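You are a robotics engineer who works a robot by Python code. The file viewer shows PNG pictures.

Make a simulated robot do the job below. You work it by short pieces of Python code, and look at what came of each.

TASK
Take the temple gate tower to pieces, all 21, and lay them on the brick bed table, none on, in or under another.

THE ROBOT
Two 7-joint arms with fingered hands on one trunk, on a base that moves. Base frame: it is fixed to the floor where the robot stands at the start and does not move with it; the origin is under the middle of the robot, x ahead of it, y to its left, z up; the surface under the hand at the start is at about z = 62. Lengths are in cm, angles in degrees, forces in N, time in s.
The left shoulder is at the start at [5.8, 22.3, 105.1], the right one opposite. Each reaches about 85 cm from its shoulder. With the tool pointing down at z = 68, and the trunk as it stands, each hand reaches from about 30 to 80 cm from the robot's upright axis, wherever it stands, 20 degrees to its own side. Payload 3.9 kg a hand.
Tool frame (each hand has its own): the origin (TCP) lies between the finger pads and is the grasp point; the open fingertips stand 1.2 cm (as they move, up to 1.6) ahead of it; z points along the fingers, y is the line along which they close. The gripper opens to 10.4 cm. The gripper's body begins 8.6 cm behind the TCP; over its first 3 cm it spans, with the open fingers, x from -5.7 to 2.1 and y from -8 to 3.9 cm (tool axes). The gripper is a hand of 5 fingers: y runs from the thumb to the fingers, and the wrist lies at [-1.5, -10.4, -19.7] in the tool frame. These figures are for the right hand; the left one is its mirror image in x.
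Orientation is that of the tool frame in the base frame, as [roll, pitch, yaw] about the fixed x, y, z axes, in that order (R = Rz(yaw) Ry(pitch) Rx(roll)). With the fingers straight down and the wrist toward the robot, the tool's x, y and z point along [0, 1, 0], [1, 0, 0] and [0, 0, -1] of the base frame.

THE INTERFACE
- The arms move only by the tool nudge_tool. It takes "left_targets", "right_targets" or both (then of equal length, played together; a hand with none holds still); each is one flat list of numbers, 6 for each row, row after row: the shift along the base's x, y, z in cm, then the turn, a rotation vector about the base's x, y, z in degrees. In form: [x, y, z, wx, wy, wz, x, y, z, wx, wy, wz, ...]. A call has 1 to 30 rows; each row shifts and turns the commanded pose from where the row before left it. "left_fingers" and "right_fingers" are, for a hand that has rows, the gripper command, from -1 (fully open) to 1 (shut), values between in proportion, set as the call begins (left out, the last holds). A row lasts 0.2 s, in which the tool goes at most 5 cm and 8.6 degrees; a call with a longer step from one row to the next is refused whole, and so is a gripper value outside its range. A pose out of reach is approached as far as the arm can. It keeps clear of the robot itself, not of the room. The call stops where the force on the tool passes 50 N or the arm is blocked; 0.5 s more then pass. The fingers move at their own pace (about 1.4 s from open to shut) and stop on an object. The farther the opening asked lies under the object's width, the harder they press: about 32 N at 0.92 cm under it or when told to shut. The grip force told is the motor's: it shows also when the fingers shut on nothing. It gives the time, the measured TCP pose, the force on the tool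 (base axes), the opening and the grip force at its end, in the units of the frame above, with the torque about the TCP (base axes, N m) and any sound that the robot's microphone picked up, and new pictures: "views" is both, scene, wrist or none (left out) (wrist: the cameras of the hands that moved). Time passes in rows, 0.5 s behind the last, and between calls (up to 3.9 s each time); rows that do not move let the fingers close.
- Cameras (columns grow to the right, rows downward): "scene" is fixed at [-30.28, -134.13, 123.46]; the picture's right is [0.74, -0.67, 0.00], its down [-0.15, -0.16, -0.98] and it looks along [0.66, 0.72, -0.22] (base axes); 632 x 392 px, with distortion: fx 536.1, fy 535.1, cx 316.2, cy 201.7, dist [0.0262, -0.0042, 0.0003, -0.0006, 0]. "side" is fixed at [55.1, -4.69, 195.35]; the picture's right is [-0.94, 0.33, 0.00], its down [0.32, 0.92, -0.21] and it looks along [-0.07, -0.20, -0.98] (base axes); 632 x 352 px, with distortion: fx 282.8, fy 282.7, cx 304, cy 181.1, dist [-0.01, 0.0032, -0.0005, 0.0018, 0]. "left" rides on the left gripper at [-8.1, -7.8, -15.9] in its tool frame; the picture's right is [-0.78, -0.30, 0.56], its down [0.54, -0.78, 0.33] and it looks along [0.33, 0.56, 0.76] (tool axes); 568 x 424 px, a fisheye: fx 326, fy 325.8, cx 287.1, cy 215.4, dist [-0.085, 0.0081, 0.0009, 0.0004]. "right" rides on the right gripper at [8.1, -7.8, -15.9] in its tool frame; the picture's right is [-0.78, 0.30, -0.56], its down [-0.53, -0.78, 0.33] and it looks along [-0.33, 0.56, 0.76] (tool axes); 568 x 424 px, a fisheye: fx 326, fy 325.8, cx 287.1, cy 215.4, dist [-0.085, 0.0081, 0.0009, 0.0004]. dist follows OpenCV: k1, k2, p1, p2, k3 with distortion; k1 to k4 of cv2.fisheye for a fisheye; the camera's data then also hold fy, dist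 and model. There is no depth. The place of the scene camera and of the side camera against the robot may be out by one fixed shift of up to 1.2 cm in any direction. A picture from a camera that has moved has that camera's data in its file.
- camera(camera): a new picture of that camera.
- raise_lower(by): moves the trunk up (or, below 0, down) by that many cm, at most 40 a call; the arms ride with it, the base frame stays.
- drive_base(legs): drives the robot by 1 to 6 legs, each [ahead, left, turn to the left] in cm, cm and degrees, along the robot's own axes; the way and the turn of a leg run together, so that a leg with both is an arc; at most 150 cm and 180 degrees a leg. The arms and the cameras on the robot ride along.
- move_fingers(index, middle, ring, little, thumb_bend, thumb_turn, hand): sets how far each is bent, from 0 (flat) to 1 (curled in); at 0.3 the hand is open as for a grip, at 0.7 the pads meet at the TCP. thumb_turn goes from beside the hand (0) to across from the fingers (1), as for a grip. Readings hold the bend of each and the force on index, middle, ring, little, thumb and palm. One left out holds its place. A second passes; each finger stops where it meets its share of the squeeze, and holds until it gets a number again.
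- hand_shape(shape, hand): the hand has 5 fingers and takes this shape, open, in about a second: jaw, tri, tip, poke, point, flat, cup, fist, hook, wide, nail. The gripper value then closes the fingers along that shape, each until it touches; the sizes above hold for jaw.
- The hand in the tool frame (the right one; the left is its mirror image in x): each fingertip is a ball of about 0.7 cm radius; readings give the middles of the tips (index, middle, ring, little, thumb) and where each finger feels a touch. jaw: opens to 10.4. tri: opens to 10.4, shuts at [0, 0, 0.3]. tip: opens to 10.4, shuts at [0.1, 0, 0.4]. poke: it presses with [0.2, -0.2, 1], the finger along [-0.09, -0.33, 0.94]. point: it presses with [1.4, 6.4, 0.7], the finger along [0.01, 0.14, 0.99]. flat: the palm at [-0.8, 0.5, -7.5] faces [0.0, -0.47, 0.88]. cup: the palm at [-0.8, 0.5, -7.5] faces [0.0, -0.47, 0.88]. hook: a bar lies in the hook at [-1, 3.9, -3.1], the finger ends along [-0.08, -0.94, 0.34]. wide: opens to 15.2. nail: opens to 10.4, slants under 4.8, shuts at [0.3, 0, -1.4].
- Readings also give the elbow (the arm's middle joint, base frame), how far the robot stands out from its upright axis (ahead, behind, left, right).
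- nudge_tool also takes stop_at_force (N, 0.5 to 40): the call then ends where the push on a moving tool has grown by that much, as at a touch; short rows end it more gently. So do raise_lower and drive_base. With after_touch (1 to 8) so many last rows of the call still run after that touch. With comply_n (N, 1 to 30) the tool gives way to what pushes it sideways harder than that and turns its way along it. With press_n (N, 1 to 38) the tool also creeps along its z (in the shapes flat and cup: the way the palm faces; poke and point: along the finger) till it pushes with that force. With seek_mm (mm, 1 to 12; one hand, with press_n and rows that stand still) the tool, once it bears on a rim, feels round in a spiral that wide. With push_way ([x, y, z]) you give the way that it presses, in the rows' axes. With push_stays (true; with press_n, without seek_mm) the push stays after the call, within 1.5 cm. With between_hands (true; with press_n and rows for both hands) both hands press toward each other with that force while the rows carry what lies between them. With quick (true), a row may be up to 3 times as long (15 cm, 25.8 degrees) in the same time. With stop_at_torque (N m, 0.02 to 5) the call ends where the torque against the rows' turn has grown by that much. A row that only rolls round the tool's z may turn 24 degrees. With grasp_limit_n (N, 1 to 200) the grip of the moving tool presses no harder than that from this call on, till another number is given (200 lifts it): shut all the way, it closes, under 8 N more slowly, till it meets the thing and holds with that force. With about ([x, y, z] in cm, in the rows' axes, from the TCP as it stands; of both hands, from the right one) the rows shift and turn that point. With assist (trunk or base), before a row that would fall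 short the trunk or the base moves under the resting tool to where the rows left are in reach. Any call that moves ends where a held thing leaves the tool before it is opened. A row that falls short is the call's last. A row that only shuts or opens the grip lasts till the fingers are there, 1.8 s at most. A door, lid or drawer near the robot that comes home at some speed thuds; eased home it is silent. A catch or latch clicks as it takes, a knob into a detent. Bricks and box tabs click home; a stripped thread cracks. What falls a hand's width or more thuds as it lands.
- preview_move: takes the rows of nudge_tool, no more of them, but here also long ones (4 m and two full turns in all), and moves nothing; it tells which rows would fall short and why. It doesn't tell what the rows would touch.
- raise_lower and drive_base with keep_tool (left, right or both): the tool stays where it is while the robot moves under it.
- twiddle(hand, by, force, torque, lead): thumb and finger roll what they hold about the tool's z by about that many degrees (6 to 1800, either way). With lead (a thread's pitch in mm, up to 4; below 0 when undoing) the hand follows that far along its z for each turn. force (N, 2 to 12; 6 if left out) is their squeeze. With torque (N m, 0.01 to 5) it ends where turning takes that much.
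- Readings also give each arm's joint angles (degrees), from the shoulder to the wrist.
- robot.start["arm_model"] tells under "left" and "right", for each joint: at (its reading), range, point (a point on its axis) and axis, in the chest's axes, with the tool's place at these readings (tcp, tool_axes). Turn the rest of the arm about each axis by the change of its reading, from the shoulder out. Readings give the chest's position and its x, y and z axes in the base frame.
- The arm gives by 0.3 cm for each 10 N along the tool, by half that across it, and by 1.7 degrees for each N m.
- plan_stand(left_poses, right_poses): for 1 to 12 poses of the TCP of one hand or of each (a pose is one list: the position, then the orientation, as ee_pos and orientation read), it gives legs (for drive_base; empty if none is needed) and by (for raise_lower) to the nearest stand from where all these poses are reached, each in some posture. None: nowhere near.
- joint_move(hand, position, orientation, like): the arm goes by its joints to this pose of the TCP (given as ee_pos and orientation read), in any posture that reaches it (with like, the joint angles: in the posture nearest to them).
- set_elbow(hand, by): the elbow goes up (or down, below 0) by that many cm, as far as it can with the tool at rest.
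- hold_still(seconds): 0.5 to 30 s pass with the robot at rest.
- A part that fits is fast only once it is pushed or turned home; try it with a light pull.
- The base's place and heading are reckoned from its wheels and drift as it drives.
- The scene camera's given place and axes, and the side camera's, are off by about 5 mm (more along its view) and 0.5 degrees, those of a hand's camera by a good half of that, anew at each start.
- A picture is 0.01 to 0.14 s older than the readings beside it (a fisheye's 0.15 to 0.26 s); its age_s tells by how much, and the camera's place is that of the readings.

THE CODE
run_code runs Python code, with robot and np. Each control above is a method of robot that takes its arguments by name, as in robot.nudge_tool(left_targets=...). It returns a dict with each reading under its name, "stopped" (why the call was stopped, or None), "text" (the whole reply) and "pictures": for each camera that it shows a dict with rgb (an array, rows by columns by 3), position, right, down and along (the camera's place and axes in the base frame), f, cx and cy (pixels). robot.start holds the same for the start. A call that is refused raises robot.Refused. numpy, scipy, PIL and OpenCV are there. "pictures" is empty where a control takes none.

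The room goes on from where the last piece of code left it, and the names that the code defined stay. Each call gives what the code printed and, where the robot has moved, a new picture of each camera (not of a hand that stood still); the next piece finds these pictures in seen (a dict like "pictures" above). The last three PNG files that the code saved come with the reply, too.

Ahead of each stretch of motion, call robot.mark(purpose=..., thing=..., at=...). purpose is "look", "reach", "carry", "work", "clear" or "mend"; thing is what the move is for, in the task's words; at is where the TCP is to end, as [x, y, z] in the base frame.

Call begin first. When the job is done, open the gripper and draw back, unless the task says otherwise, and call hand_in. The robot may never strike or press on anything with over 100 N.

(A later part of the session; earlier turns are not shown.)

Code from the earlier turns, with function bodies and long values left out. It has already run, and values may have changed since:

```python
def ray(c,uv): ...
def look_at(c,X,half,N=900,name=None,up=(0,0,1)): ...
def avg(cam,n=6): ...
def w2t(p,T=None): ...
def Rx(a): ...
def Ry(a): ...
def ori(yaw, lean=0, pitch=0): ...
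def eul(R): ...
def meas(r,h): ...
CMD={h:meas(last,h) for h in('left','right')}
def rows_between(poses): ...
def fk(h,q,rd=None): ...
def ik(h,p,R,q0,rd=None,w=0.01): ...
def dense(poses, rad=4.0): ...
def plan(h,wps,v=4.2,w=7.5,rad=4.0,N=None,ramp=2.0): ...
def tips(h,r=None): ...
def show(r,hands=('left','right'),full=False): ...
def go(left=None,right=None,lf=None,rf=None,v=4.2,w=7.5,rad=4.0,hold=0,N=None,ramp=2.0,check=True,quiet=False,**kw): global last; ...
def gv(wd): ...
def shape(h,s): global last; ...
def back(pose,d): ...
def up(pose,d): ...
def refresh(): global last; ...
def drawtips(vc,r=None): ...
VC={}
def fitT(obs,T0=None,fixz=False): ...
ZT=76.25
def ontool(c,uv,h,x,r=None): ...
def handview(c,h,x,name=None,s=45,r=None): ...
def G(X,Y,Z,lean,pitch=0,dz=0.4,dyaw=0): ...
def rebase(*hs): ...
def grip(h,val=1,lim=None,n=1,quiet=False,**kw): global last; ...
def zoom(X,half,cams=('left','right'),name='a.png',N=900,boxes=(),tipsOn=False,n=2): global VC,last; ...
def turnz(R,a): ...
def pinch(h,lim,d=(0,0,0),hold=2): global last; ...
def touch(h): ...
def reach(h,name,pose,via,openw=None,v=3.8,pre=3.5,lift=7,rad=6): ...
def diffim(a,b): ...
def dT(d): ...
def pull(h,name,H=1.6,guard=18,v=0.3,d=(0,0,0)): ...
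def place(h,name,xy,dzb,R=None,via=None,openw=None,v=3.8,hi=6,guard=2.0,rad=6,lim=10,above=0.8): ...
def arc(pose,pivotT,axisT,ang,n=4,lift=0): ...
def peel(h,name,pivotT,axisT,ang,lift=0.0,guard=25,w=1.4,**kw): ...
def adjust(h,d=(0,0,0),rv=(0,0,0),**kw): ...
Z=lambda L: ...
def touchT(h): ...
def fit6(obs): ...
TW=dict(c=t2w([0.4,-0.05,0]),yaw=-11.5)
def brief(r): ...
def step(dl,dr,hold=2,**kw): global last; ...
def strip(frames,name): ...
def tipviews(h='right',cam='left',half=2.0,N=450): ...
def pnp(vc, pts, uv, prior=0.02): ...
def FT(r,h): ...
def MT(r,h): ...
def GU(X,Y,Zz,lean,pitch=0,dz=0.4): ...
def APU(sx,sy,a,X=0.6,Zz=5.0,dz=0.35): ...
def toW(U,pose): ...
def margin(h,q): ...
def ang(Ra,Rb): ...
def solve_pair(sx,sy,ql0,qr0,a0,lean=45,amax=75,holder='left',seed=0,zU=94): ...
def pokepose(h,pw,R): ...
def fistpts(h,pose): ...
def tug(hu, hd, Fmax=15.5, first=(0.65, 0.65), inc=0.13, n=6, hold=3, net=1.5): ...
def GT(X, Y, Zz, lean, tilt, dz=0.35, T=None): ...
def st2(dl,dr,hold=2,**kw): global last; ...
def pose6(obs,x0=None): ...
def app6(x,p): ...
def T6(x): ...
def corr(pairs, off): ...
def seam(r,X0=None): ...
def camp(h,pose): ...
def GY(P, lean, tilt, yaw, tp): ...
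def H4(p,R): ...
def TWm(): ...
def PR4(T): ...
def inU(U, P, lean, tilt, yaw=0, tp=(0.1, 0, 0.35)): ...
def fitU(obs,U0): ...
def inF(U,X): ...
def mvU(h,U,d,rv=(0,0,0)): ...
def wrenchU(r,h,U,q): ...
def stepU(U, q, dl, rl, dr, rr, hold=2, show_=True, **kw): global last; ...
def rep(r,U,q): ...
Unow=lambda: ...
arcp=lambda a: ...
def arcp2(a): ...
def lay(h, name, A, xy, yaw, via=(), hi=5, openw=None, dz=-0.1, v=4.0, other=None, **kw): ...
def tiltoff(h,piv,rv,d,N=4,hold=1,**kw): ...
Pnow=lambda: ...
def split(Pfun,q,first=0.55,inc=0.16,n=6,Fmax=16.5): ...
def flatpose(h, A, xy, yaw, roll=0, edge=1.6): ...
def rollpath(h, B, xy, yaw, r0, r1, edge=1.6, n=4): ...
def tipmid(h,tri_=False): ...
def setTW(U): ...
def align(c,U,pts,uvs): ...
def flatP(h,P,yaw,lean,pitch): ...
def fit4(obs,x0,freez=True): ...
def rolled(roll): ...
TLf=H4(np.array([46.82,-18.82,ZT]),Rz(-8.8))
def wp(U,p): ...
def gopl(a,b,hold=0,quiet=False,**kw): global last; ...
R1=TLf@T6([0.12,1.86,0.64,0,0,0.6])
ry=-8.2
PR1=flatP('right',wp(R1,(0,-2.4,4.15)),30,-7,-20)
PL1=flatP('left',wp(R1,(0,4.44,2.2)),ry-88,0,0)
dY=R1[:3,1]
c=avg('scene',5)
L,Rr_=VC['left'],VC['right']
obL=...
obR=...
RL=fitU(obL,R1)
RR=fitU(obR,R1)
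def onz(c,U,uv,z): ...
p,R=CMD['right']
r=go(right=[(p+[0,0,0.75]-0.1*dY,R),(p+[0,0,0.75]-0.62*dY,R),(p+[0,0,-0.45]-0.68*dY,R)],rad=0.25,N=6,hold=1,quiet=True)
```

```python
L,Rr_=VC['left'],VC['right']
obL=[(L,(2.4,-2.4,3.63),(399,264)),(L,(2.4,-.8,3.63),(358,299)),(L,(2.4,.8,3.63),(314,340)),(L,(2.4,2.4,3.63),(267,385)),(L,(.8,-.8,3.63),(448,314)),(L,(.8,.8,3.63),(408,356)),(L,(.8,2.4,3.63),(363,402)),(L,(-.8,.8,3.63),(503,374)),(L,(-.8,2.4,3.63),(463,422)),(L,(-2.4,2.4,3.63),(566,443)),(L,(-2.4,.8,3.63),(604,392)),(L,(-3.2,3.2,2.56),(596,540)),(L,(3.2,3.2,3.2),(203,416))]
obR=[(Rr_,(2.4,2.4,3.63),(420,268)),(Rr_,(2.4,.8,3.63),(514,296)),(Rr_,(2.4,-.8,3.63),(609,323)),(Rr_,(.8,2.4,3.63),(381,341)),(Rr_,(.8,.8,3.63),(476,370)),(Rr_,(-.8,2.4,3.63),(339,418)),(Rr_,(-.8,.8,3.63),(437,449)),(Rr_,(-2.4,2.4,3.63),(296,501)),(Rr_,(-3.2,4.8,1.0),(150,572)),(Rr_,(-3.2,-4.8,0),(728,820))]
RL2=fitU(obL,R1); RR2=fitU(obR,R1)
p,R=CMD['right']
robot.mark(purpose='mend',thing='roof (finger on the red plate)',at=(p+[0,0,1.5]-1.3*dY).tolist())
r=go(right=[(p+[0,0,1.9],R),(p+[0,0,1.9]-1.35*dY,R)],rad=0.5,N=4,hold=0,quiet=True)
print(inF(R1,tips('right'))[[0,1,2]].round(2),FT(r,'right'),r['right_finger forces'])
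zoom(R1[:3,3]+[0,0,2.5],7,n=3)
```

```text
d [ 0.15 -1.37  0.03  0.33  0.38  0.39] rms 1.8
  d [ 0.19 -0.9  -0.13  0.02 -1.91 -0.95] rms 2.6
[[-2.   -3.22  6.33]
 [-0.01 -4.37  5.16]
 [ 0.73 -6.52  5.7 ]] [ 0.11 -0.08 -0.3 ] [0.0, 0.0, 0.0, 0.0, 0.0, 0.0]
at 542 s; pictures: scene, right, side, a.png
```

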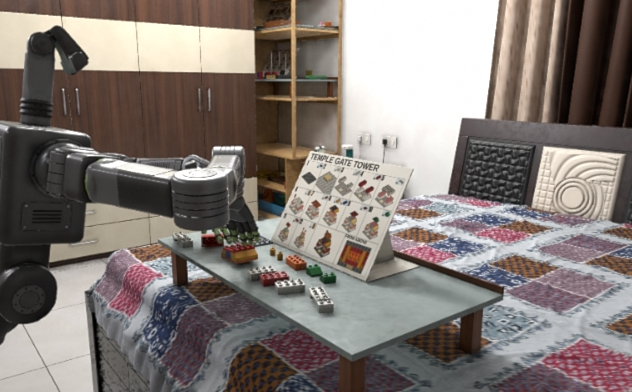

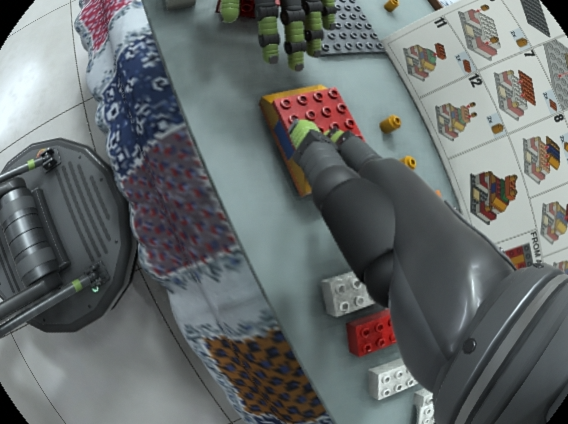

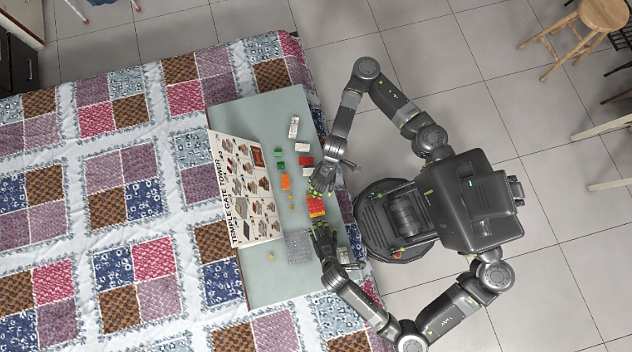

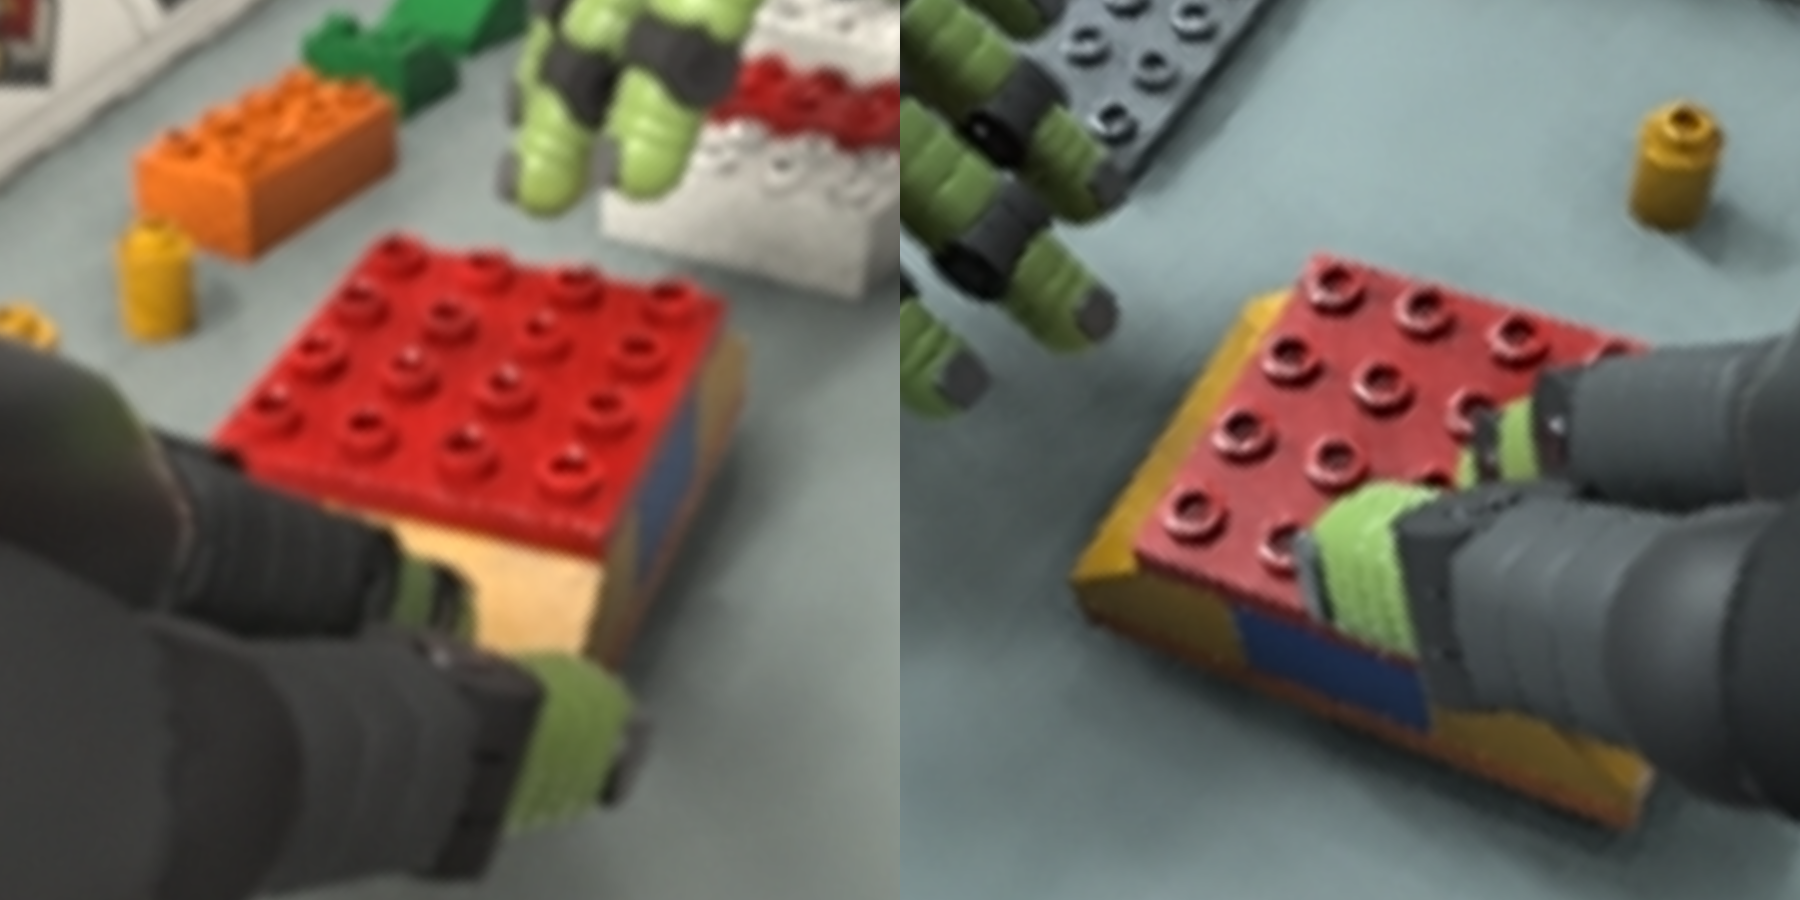

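```python
R1=R1@T6([0.1,-1.2,0,0,0,0]); TW['c']=np.r_[R1[:2,3],ZT]
t0=inF(R1,tips('right'))[1]; p,R=CMD['right']; print(t0)
def rel(d): return (p+R1[:3,:3]@(np.array(d,float)-t0),R)
r=go(right=[rel((-0.15,-2.5,4.55)),rel((-0.15,-2.6,4.2)),rel((-0.3,-3.2,3.5))],rad=0.15,N=7,hold=2,quiet=True)
print(inF(R1,tips('right'))[[0,1,2]].round(2),FT(r,'right'),r['right_finger forces'],touchT('right'))
zoom(R1[:3,3]+[0,0,2.5],7,n=3)
c=avg('scene',5); look_at(c,R1[:3,3]+[0,0,2.5],8,900,name='o.png');
```

```text
[-0.11 -3.17  5.16]
[[-2.29 -1.83  4.98]
 [ 0.01 -2.92  4.01]
 [ 0.46 -5.12  4.37]] [-1.08  0.04  4.96] [0.1, 7.0, 0.1, 0.1, 0.0, 0.0] [None, array([ 0.25, -2.54,  4.39]), None, None, None]
at 544 s; pictures: scene, right, side, a.png, o.png
```

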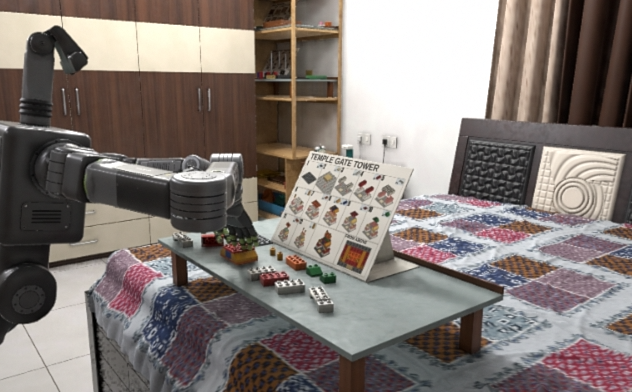

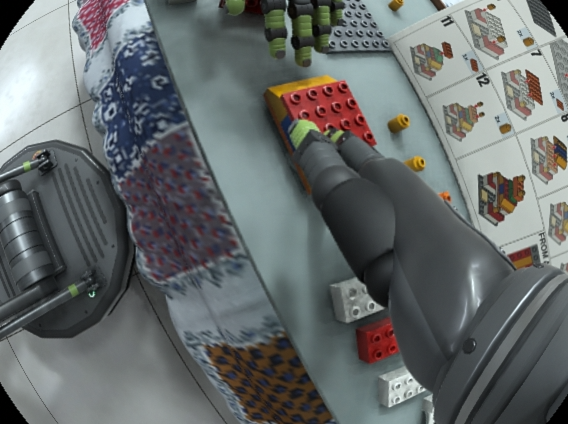

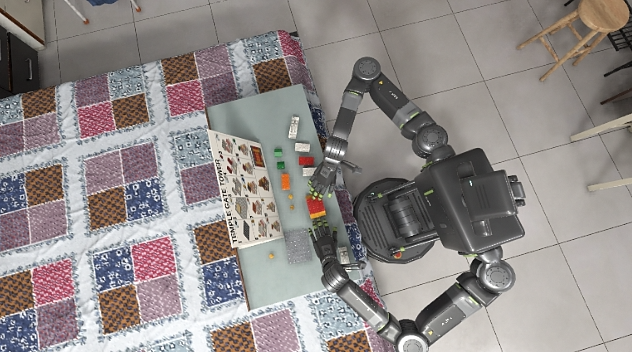

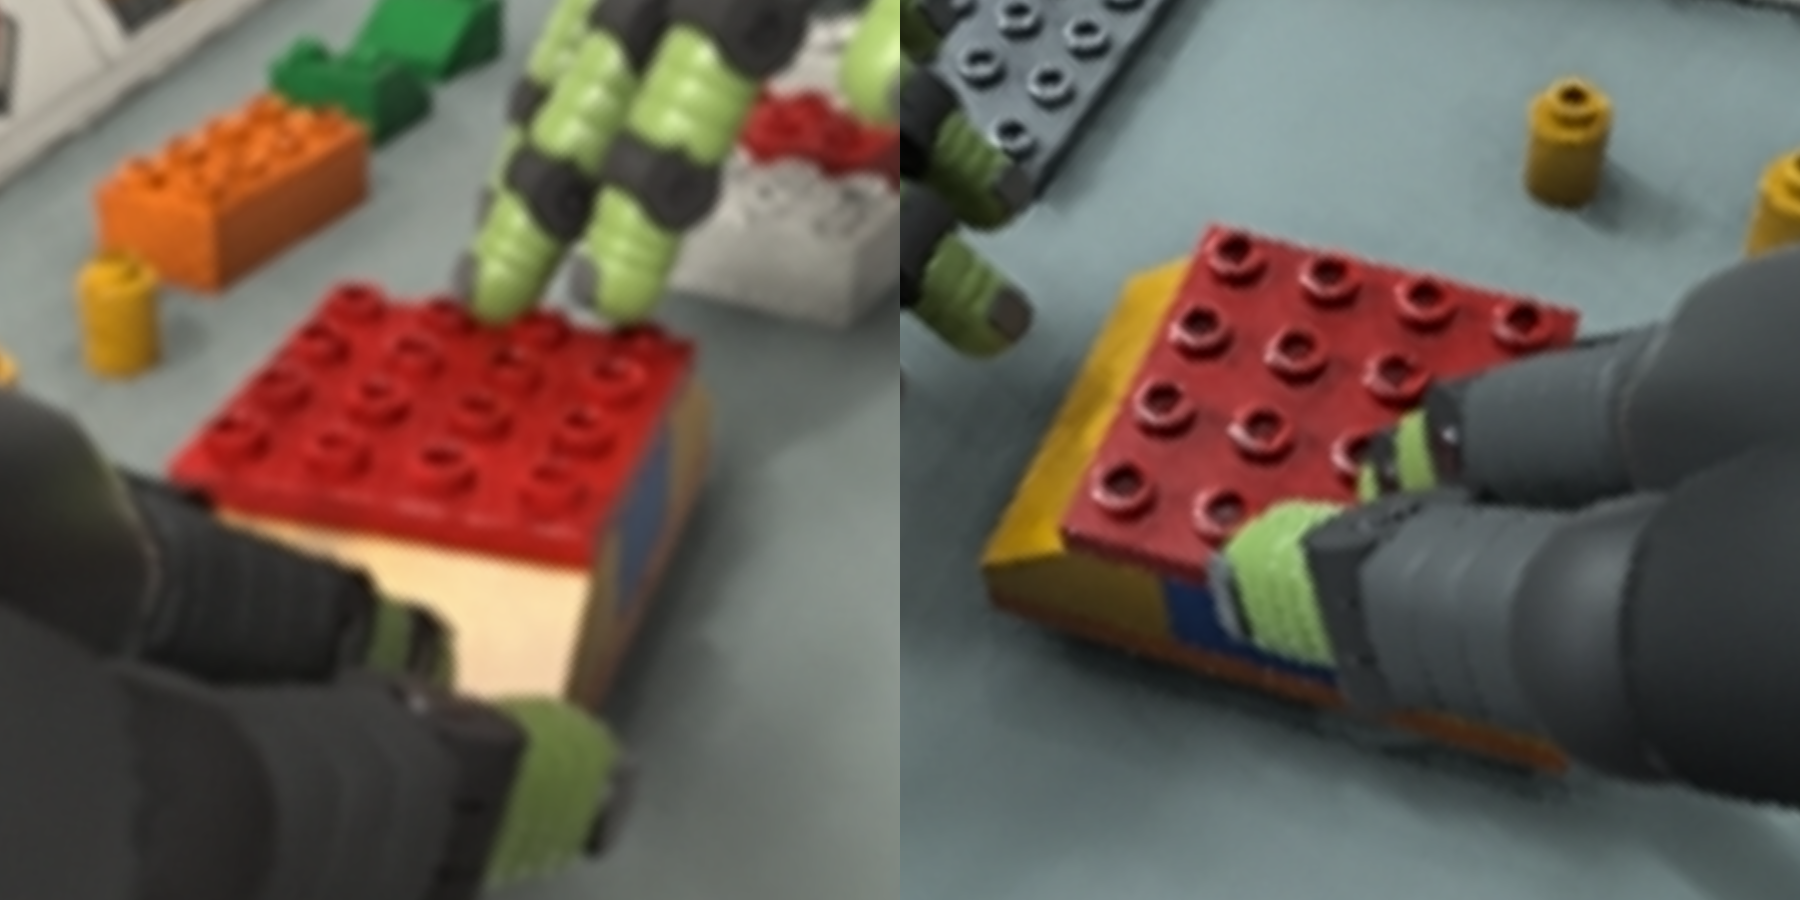

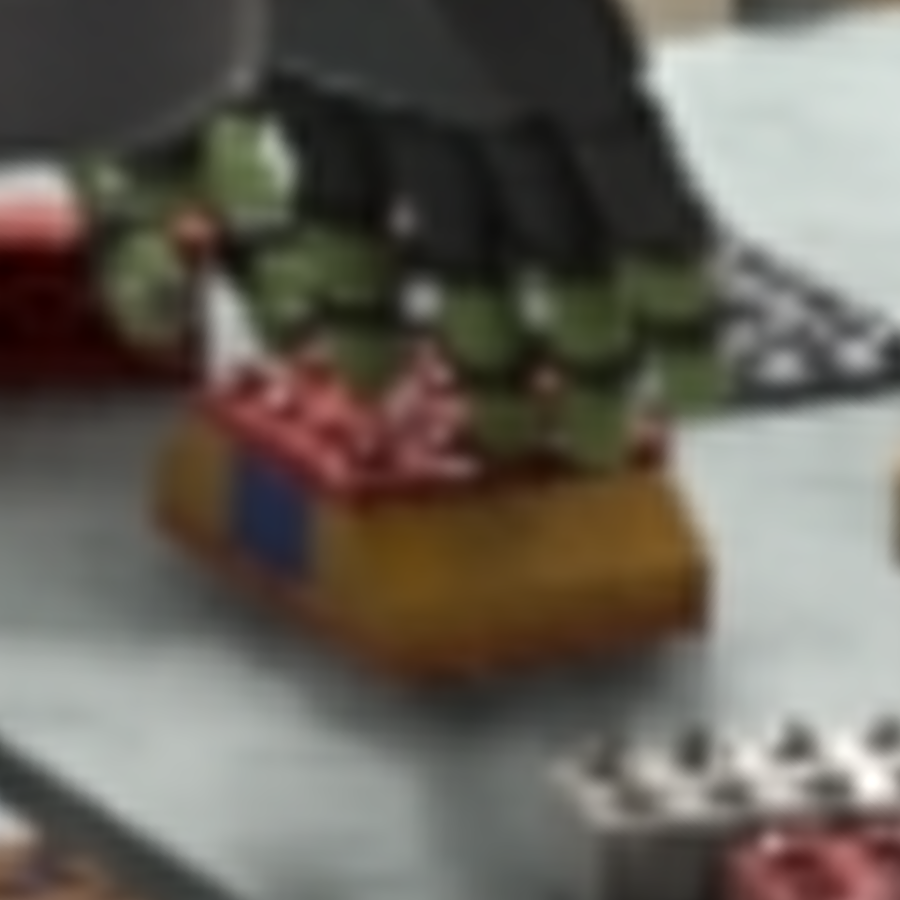

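```python
robot.mark(purpose='work',thing='roof (press the left slope and orange plate off)',at=(CMD['left'][0]+[0,-1.5,-3]).tolist())
tl=inF(R1,tips('left'))[1]; pl,Rl=CMD['left']; print(tl)
r=go(left=[(pl+R1[:3,:3]@(np.array([0.05,4.75,2.5])-tl),Rl),(pl+R1[:3,:3]@(np.array([0.05,4.4,1.85])-tl),Rl)],right=[(CMD['right'][0]+R1[:3,:3]@[0,-0.05,-0.6],CMD['right'][1])],rad=0.2,N=6,hold=2,quiet=True)
def rp(r):
    Fl,Ml=wrenchU(r,'left',R1,(0,-0.2,0)); Fr,Mr=wrenchU(r,'right',R1,(0,-0.2,0))
    print('t',r['t'],r.get('heard',''),r['stopped'] or '','| L',Fl.round(1),Ml.round(),r['left_finger forces'][:4],'| R',Fr.round(1),Mr.round(),r['right_finger forces'][:4],'| N at y',round(-0.2+(Ml[0]+Mr[0])/(Fl[2]+Fr[2]),2))
    print('    Lm',inF(R1,tips('left',r))[1].round(2),'Rm',inF(R1,tips('right',r))[1].round(2)); return Fl,Ml,Fr,Mr
W=rp(r)
zoom(R1[:3,3]+[0,1.5,2.5],6,n=3)
```

```text
[-0.3   6.32  3.02]
t 546.4   | L [ 2.  -6.1 -4.6] [-11.   4. -13.] [0.0, 7.0, 0.1, 0.0] | R [  1.4   2.7 -12.9] [24. 17.  2.] [0.0, 13.4, 0.0, 0.1] | N at y -0.93
    Lm [0.05 4.73 2.24] Rm [ 0.23 -2.98  4.13]
at 546 s; pictures: scene, left, side, a.png
```

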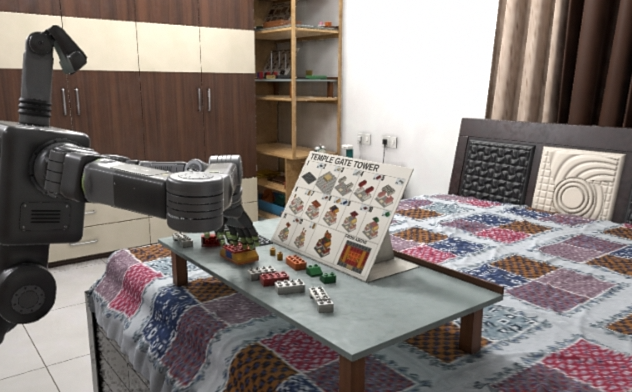

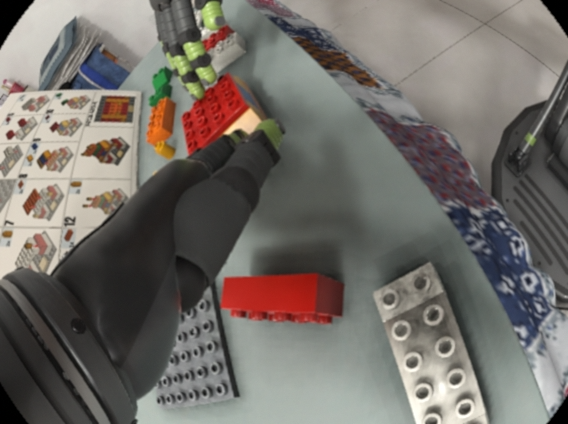

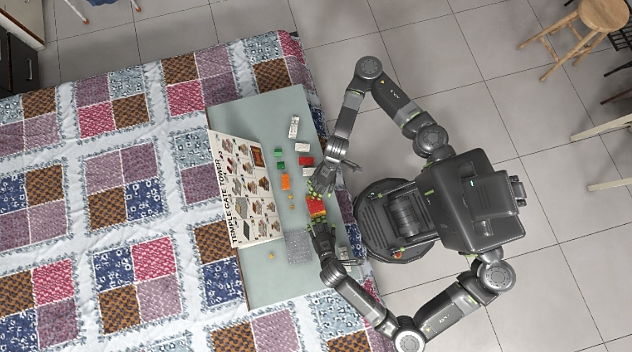

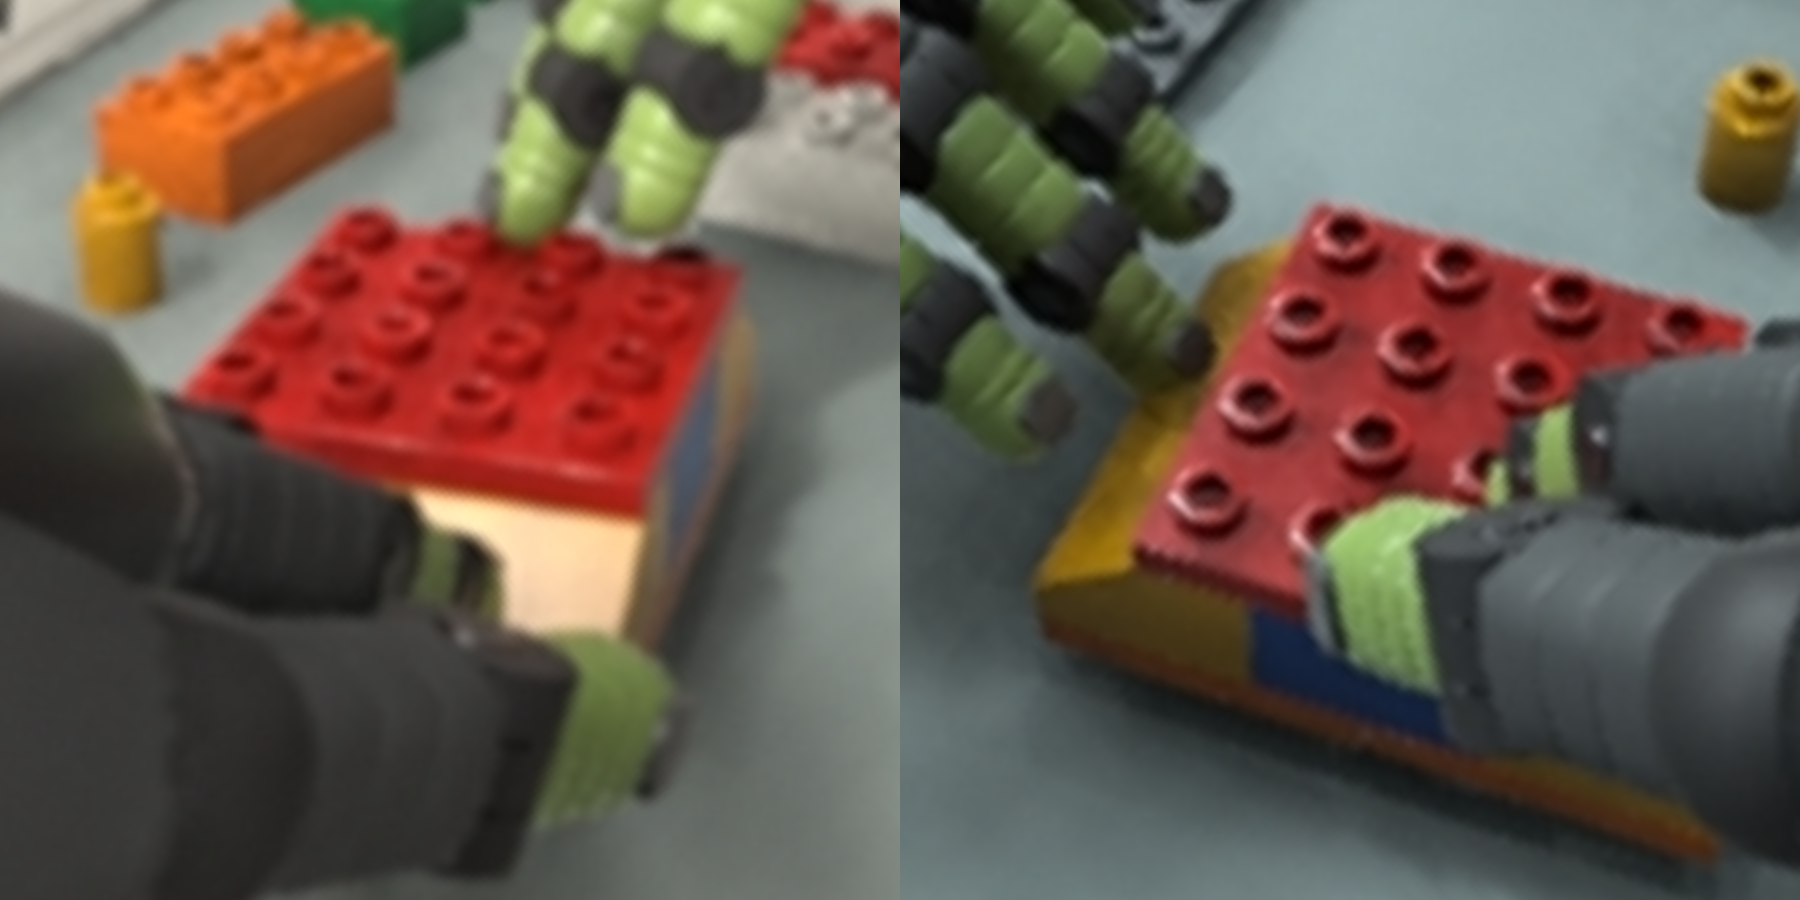

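```python
def stp(dl,dr,hold=2,N=2):
    r=go(left=[(CMD['left'][0]+R1[:3,:3]@np.array(dl,float),CMD['left'][1])],right=[(CMD['right'][0]+R1[:3,:3]@np.array(dr,float),CMD['right'][1])],N=N,hold=hold,quiet=True,check=False); return r
r=stp((-0.1,0.05,-0.85),(-0.1,-0.05,-0.8)); W=rp(r)
zoom(R1[:3,3]+[0,1.5,2.5],6,n=3)
```

```text
t 547.7   | L [ 2.5 -9.6 -8.4] [-13.   7.  -9.] [0.0, 12.7, 0.1, 0.0] | R [  2.7   5.3 -18.9] [19. 29. 11.] [0.0, 21.6, 0.0, 0.0] | N at y -0.44
    Lm [-0.15  4.46  2.24] Rm [ 0.14 -3.01  3.96]
at 548 s; pictures: scene, right, left, side, a.png
```

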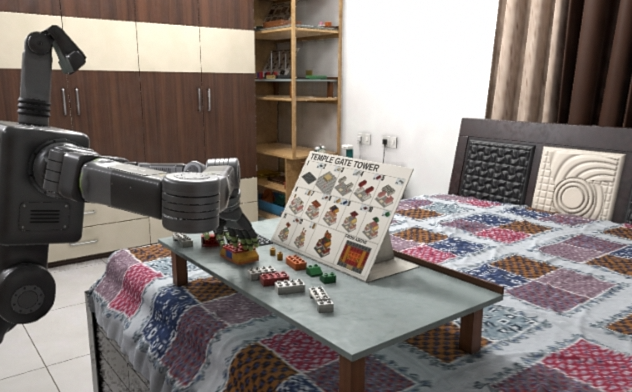

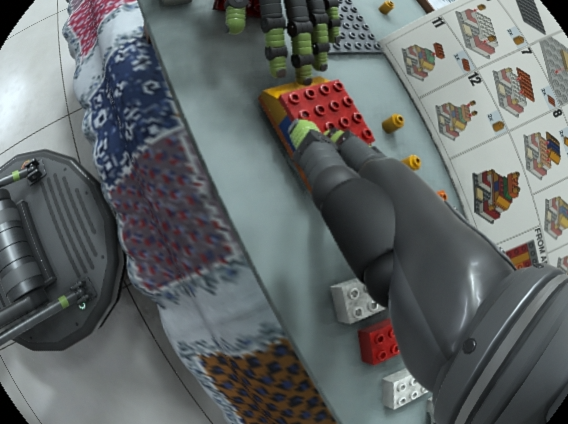

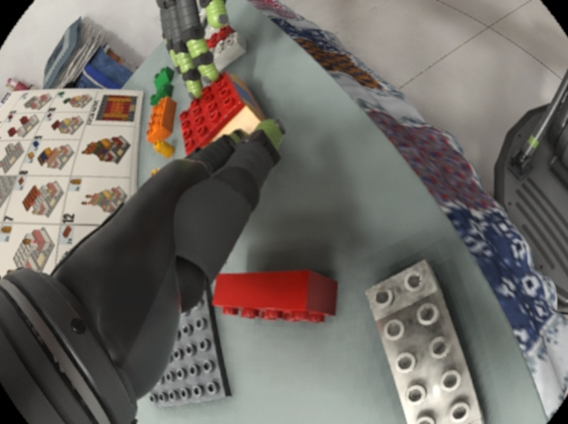

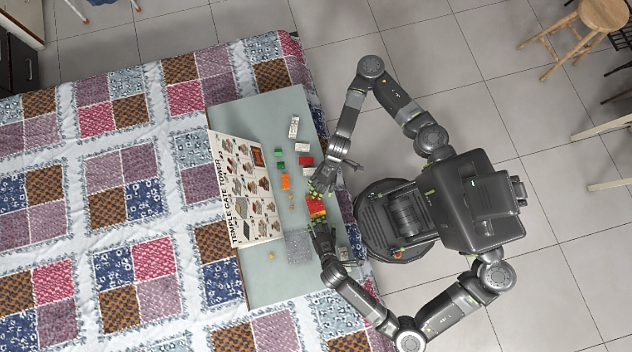

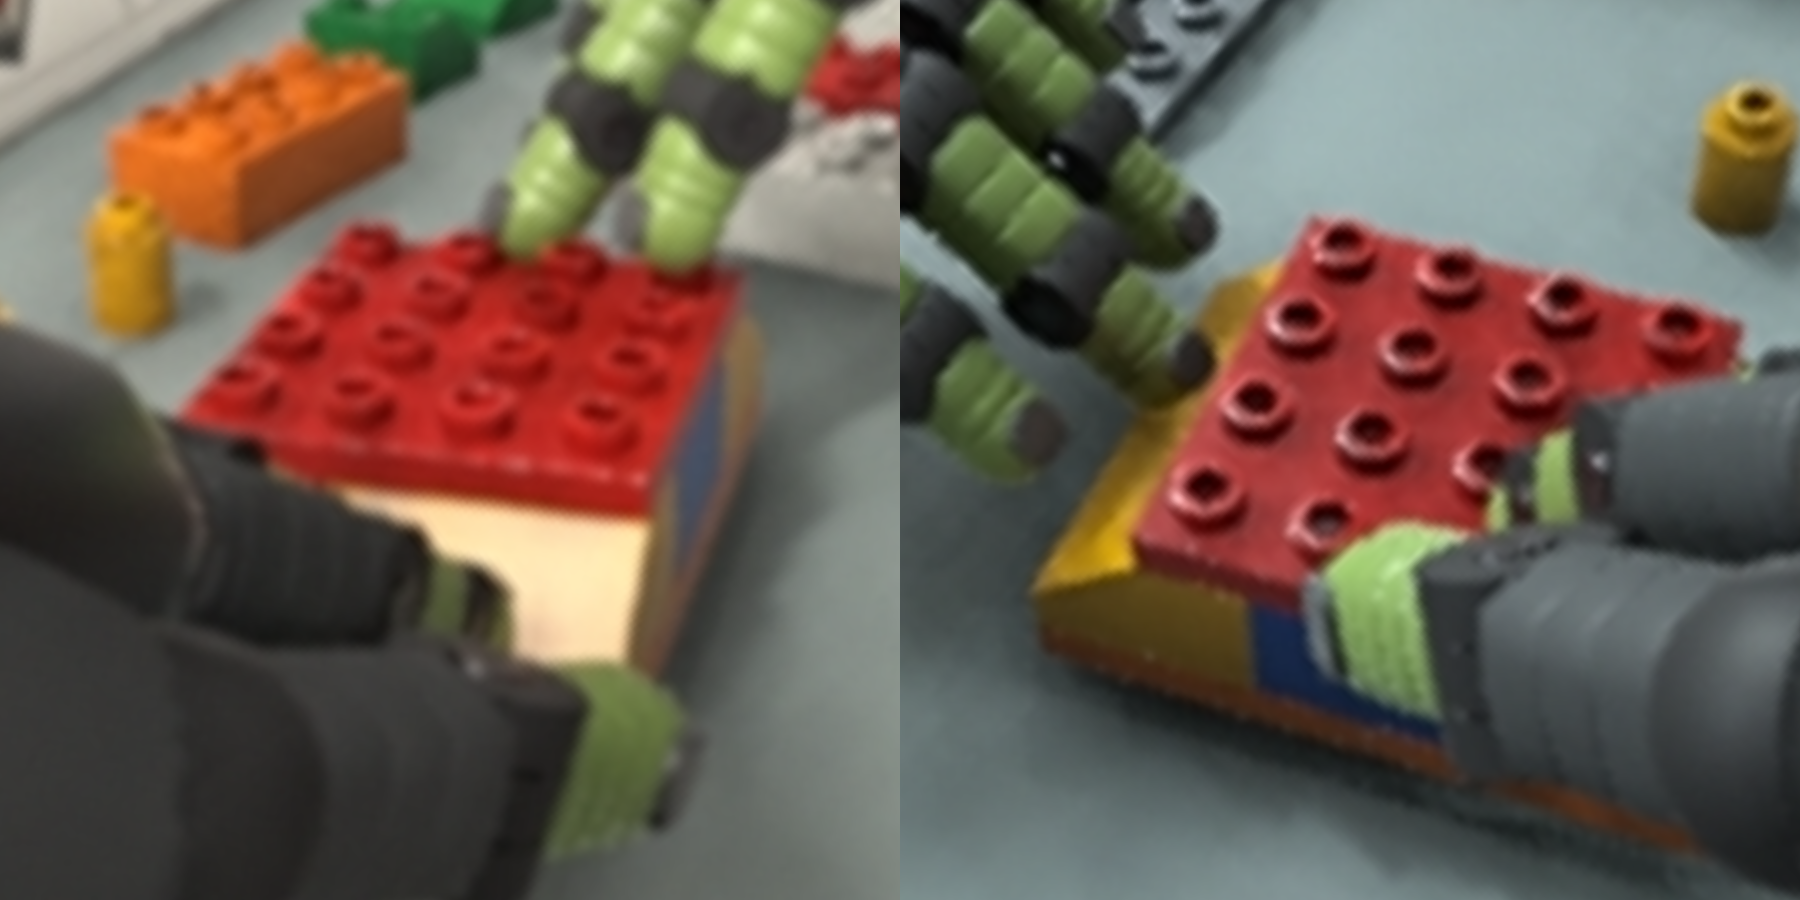

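```python
r=stp((-0.15,0.4,-0.75),(-0.25,-0.35,-0.8)); W=rp(r)
print(r['left_fingertips'][1],r['right_fingertips'][1])
zoom(R1[:3,3]+[0,1.5,2.5],6,n=3)
```

```text
t 549.2   | L [  2.2  -7.8 -11.1] [-36.   7. -11.] [0.0, 13.4, 0.0, 0.0] | R [  2.2   4.4 -24.6] [47. 22. 11.] [0.0, 25.9, 0.0, 0.0] | N at y -0.51
    Lm [0.18 4.77 2.14] Rm [ 0.24 -2.94  4.01]
[1.14, 10.92, -2.43] [-0.94, 11.03, -2.45]
at 549 s; pictures: scene, right, left, side, a.png
```

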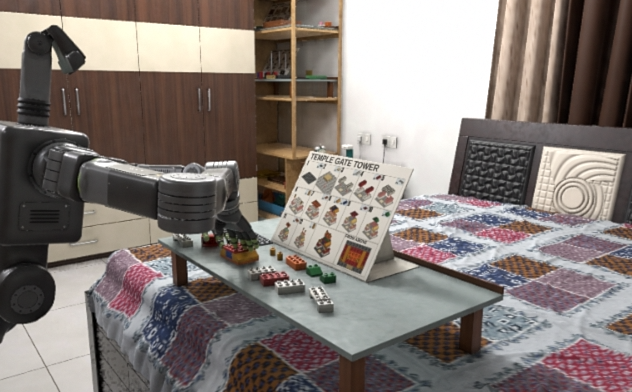

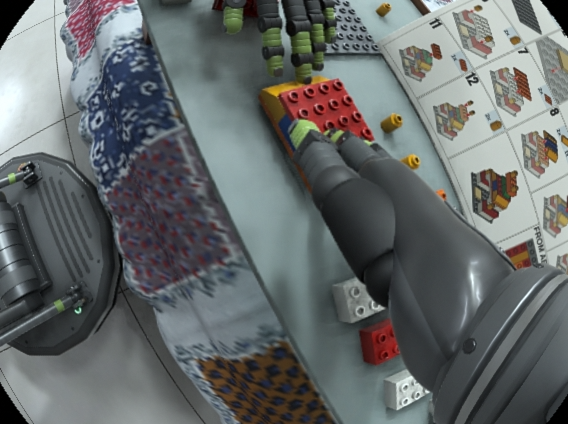

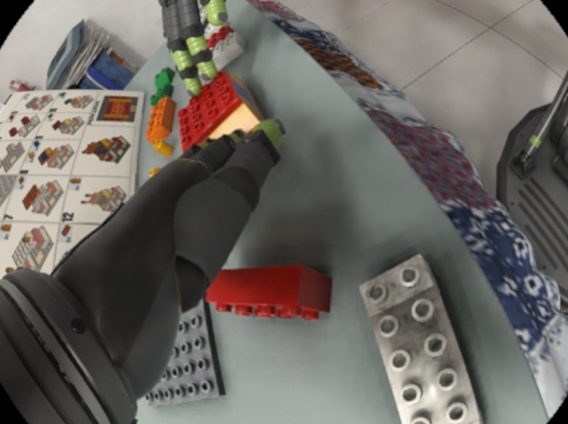

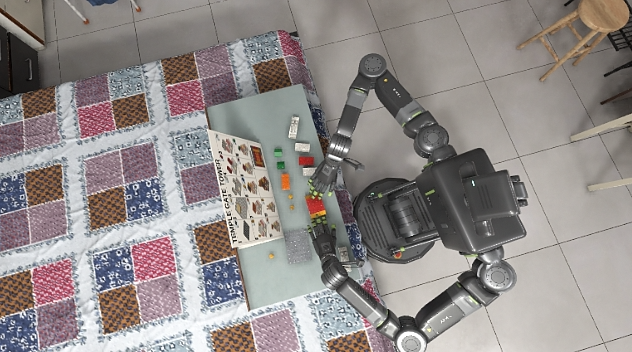

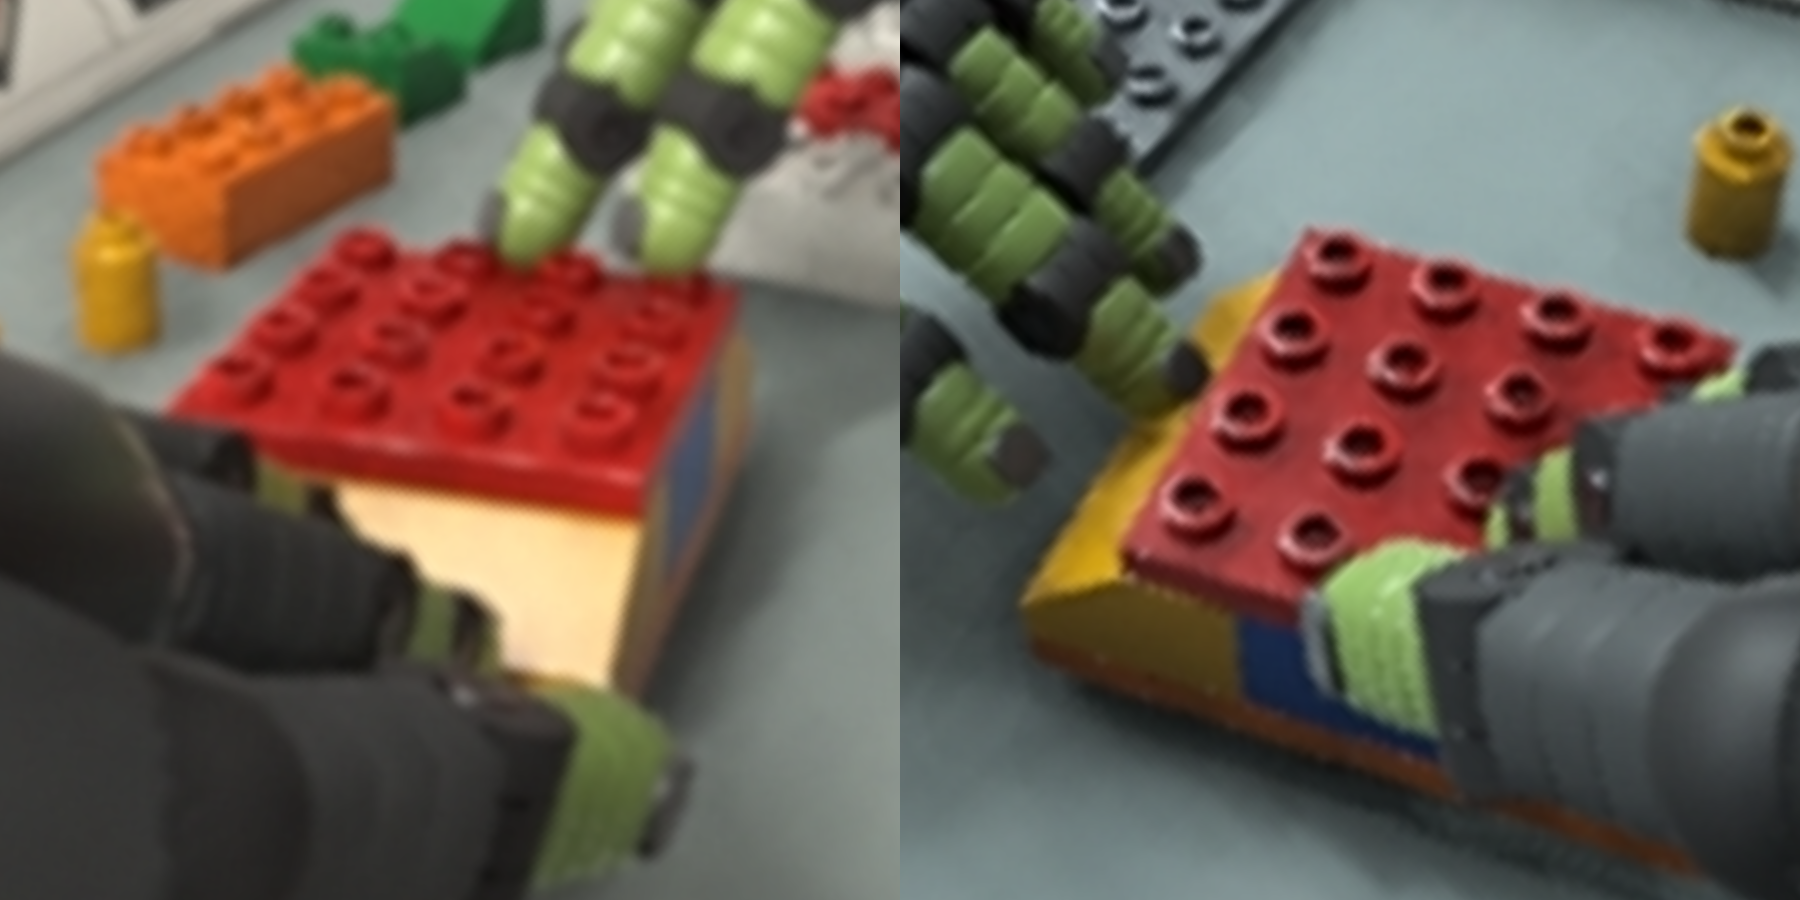

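```python
r=stp((-0.1,0.22,-1.0),(-0.2,-0.4,-0.7)); W=rp(r)
print(inF(R1,tips('left')).round(2).tolist())
zoom(R1[:3,3]+[0,1.5,2.5],6,n=3)
```

```text
t 550.5 pop  | L [  0.7  -7.3 -16.4] [-61.   2.  -1.] [0.0, 16.7, 0.0, 0.1] | R [  1.7   3.2 -29.1] [66. 18. -3.] [0.2, 29.3, 0.0, 0.1] | N at y -0.3
    Lm [-0.    4.78  2.02] Rm [-0.01 -3.16  4.06]
[[-2.38, 6.08, 1.63], [-0.0, 4.78, 2.02], [2.16, 6.29, 1.67], [4.21, 8.54, 2.75], [-5.49, 10.21, 3.52]]
at 551 s; pictures: scene, right, left, side, a.png
```

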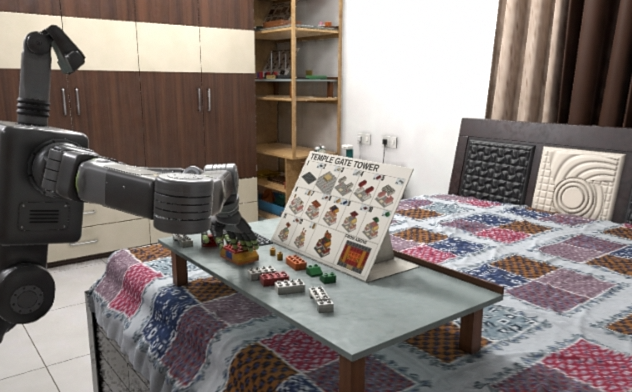

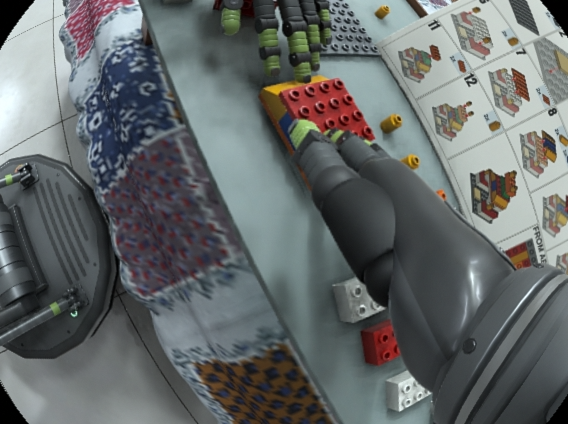

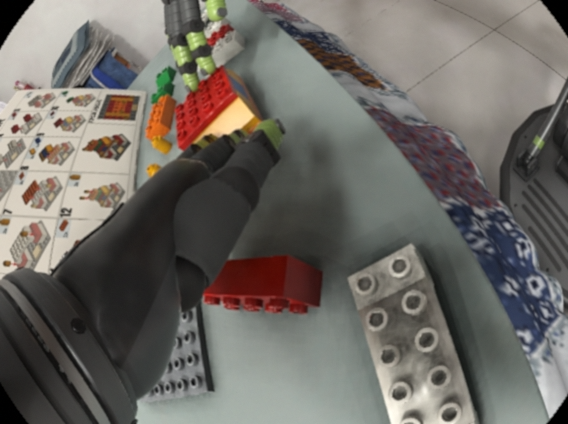

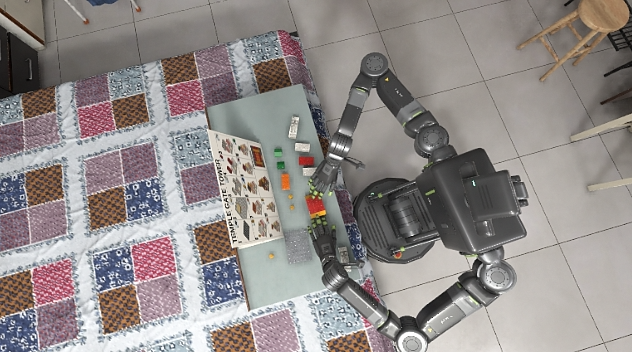

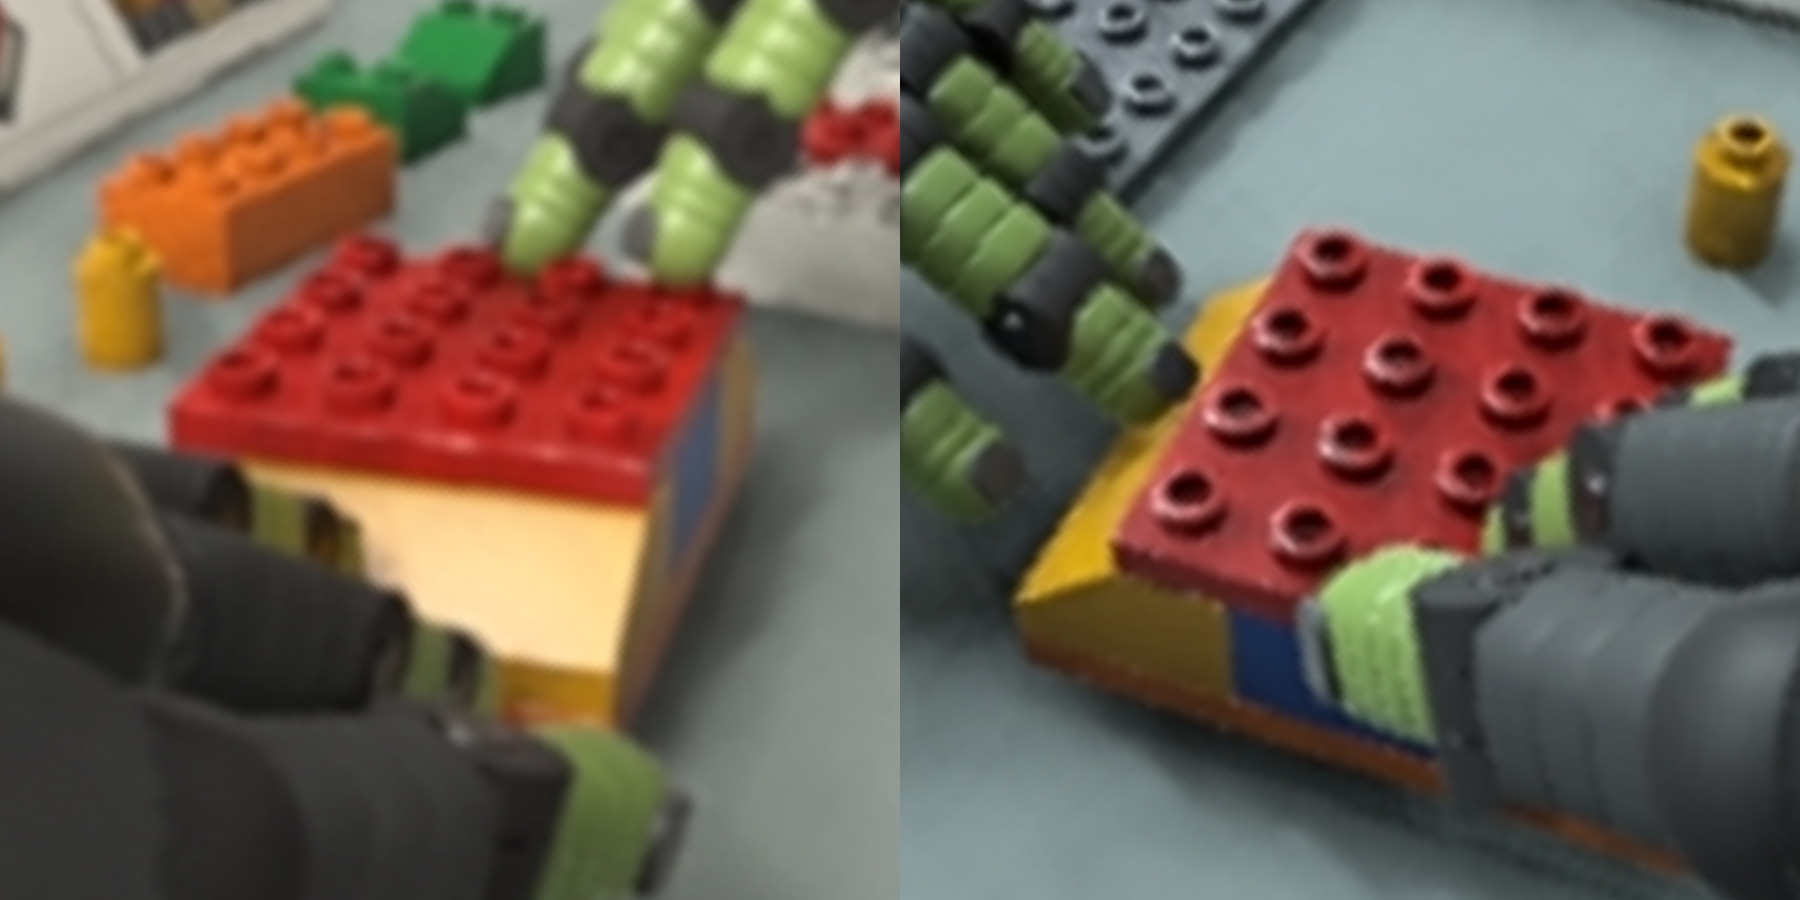

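```python
r=stp((0,-0.08,-0.6),(-0.1,-0.15,-0.55)); W=rp(r)
zoom(R1[:3,3]+[0,1.5,2.0],6,n=3)
```

```text
t 551.9 pop  | L [  1.6 -10.3 -22.2] [-85.   7.  -6.] [0.0, 23.9, 0.1, 0.0] | R [  2.    1.2 -33.4] [74.  6.  0.] [3.5, 30.0, 0.0, 0.0] | N at y 0.01
    Lm [0.11 5.26 1.06] Rm [-0.02 -2.78  3.91]
at 552 s; pictures: scene, right, side, a.png
```

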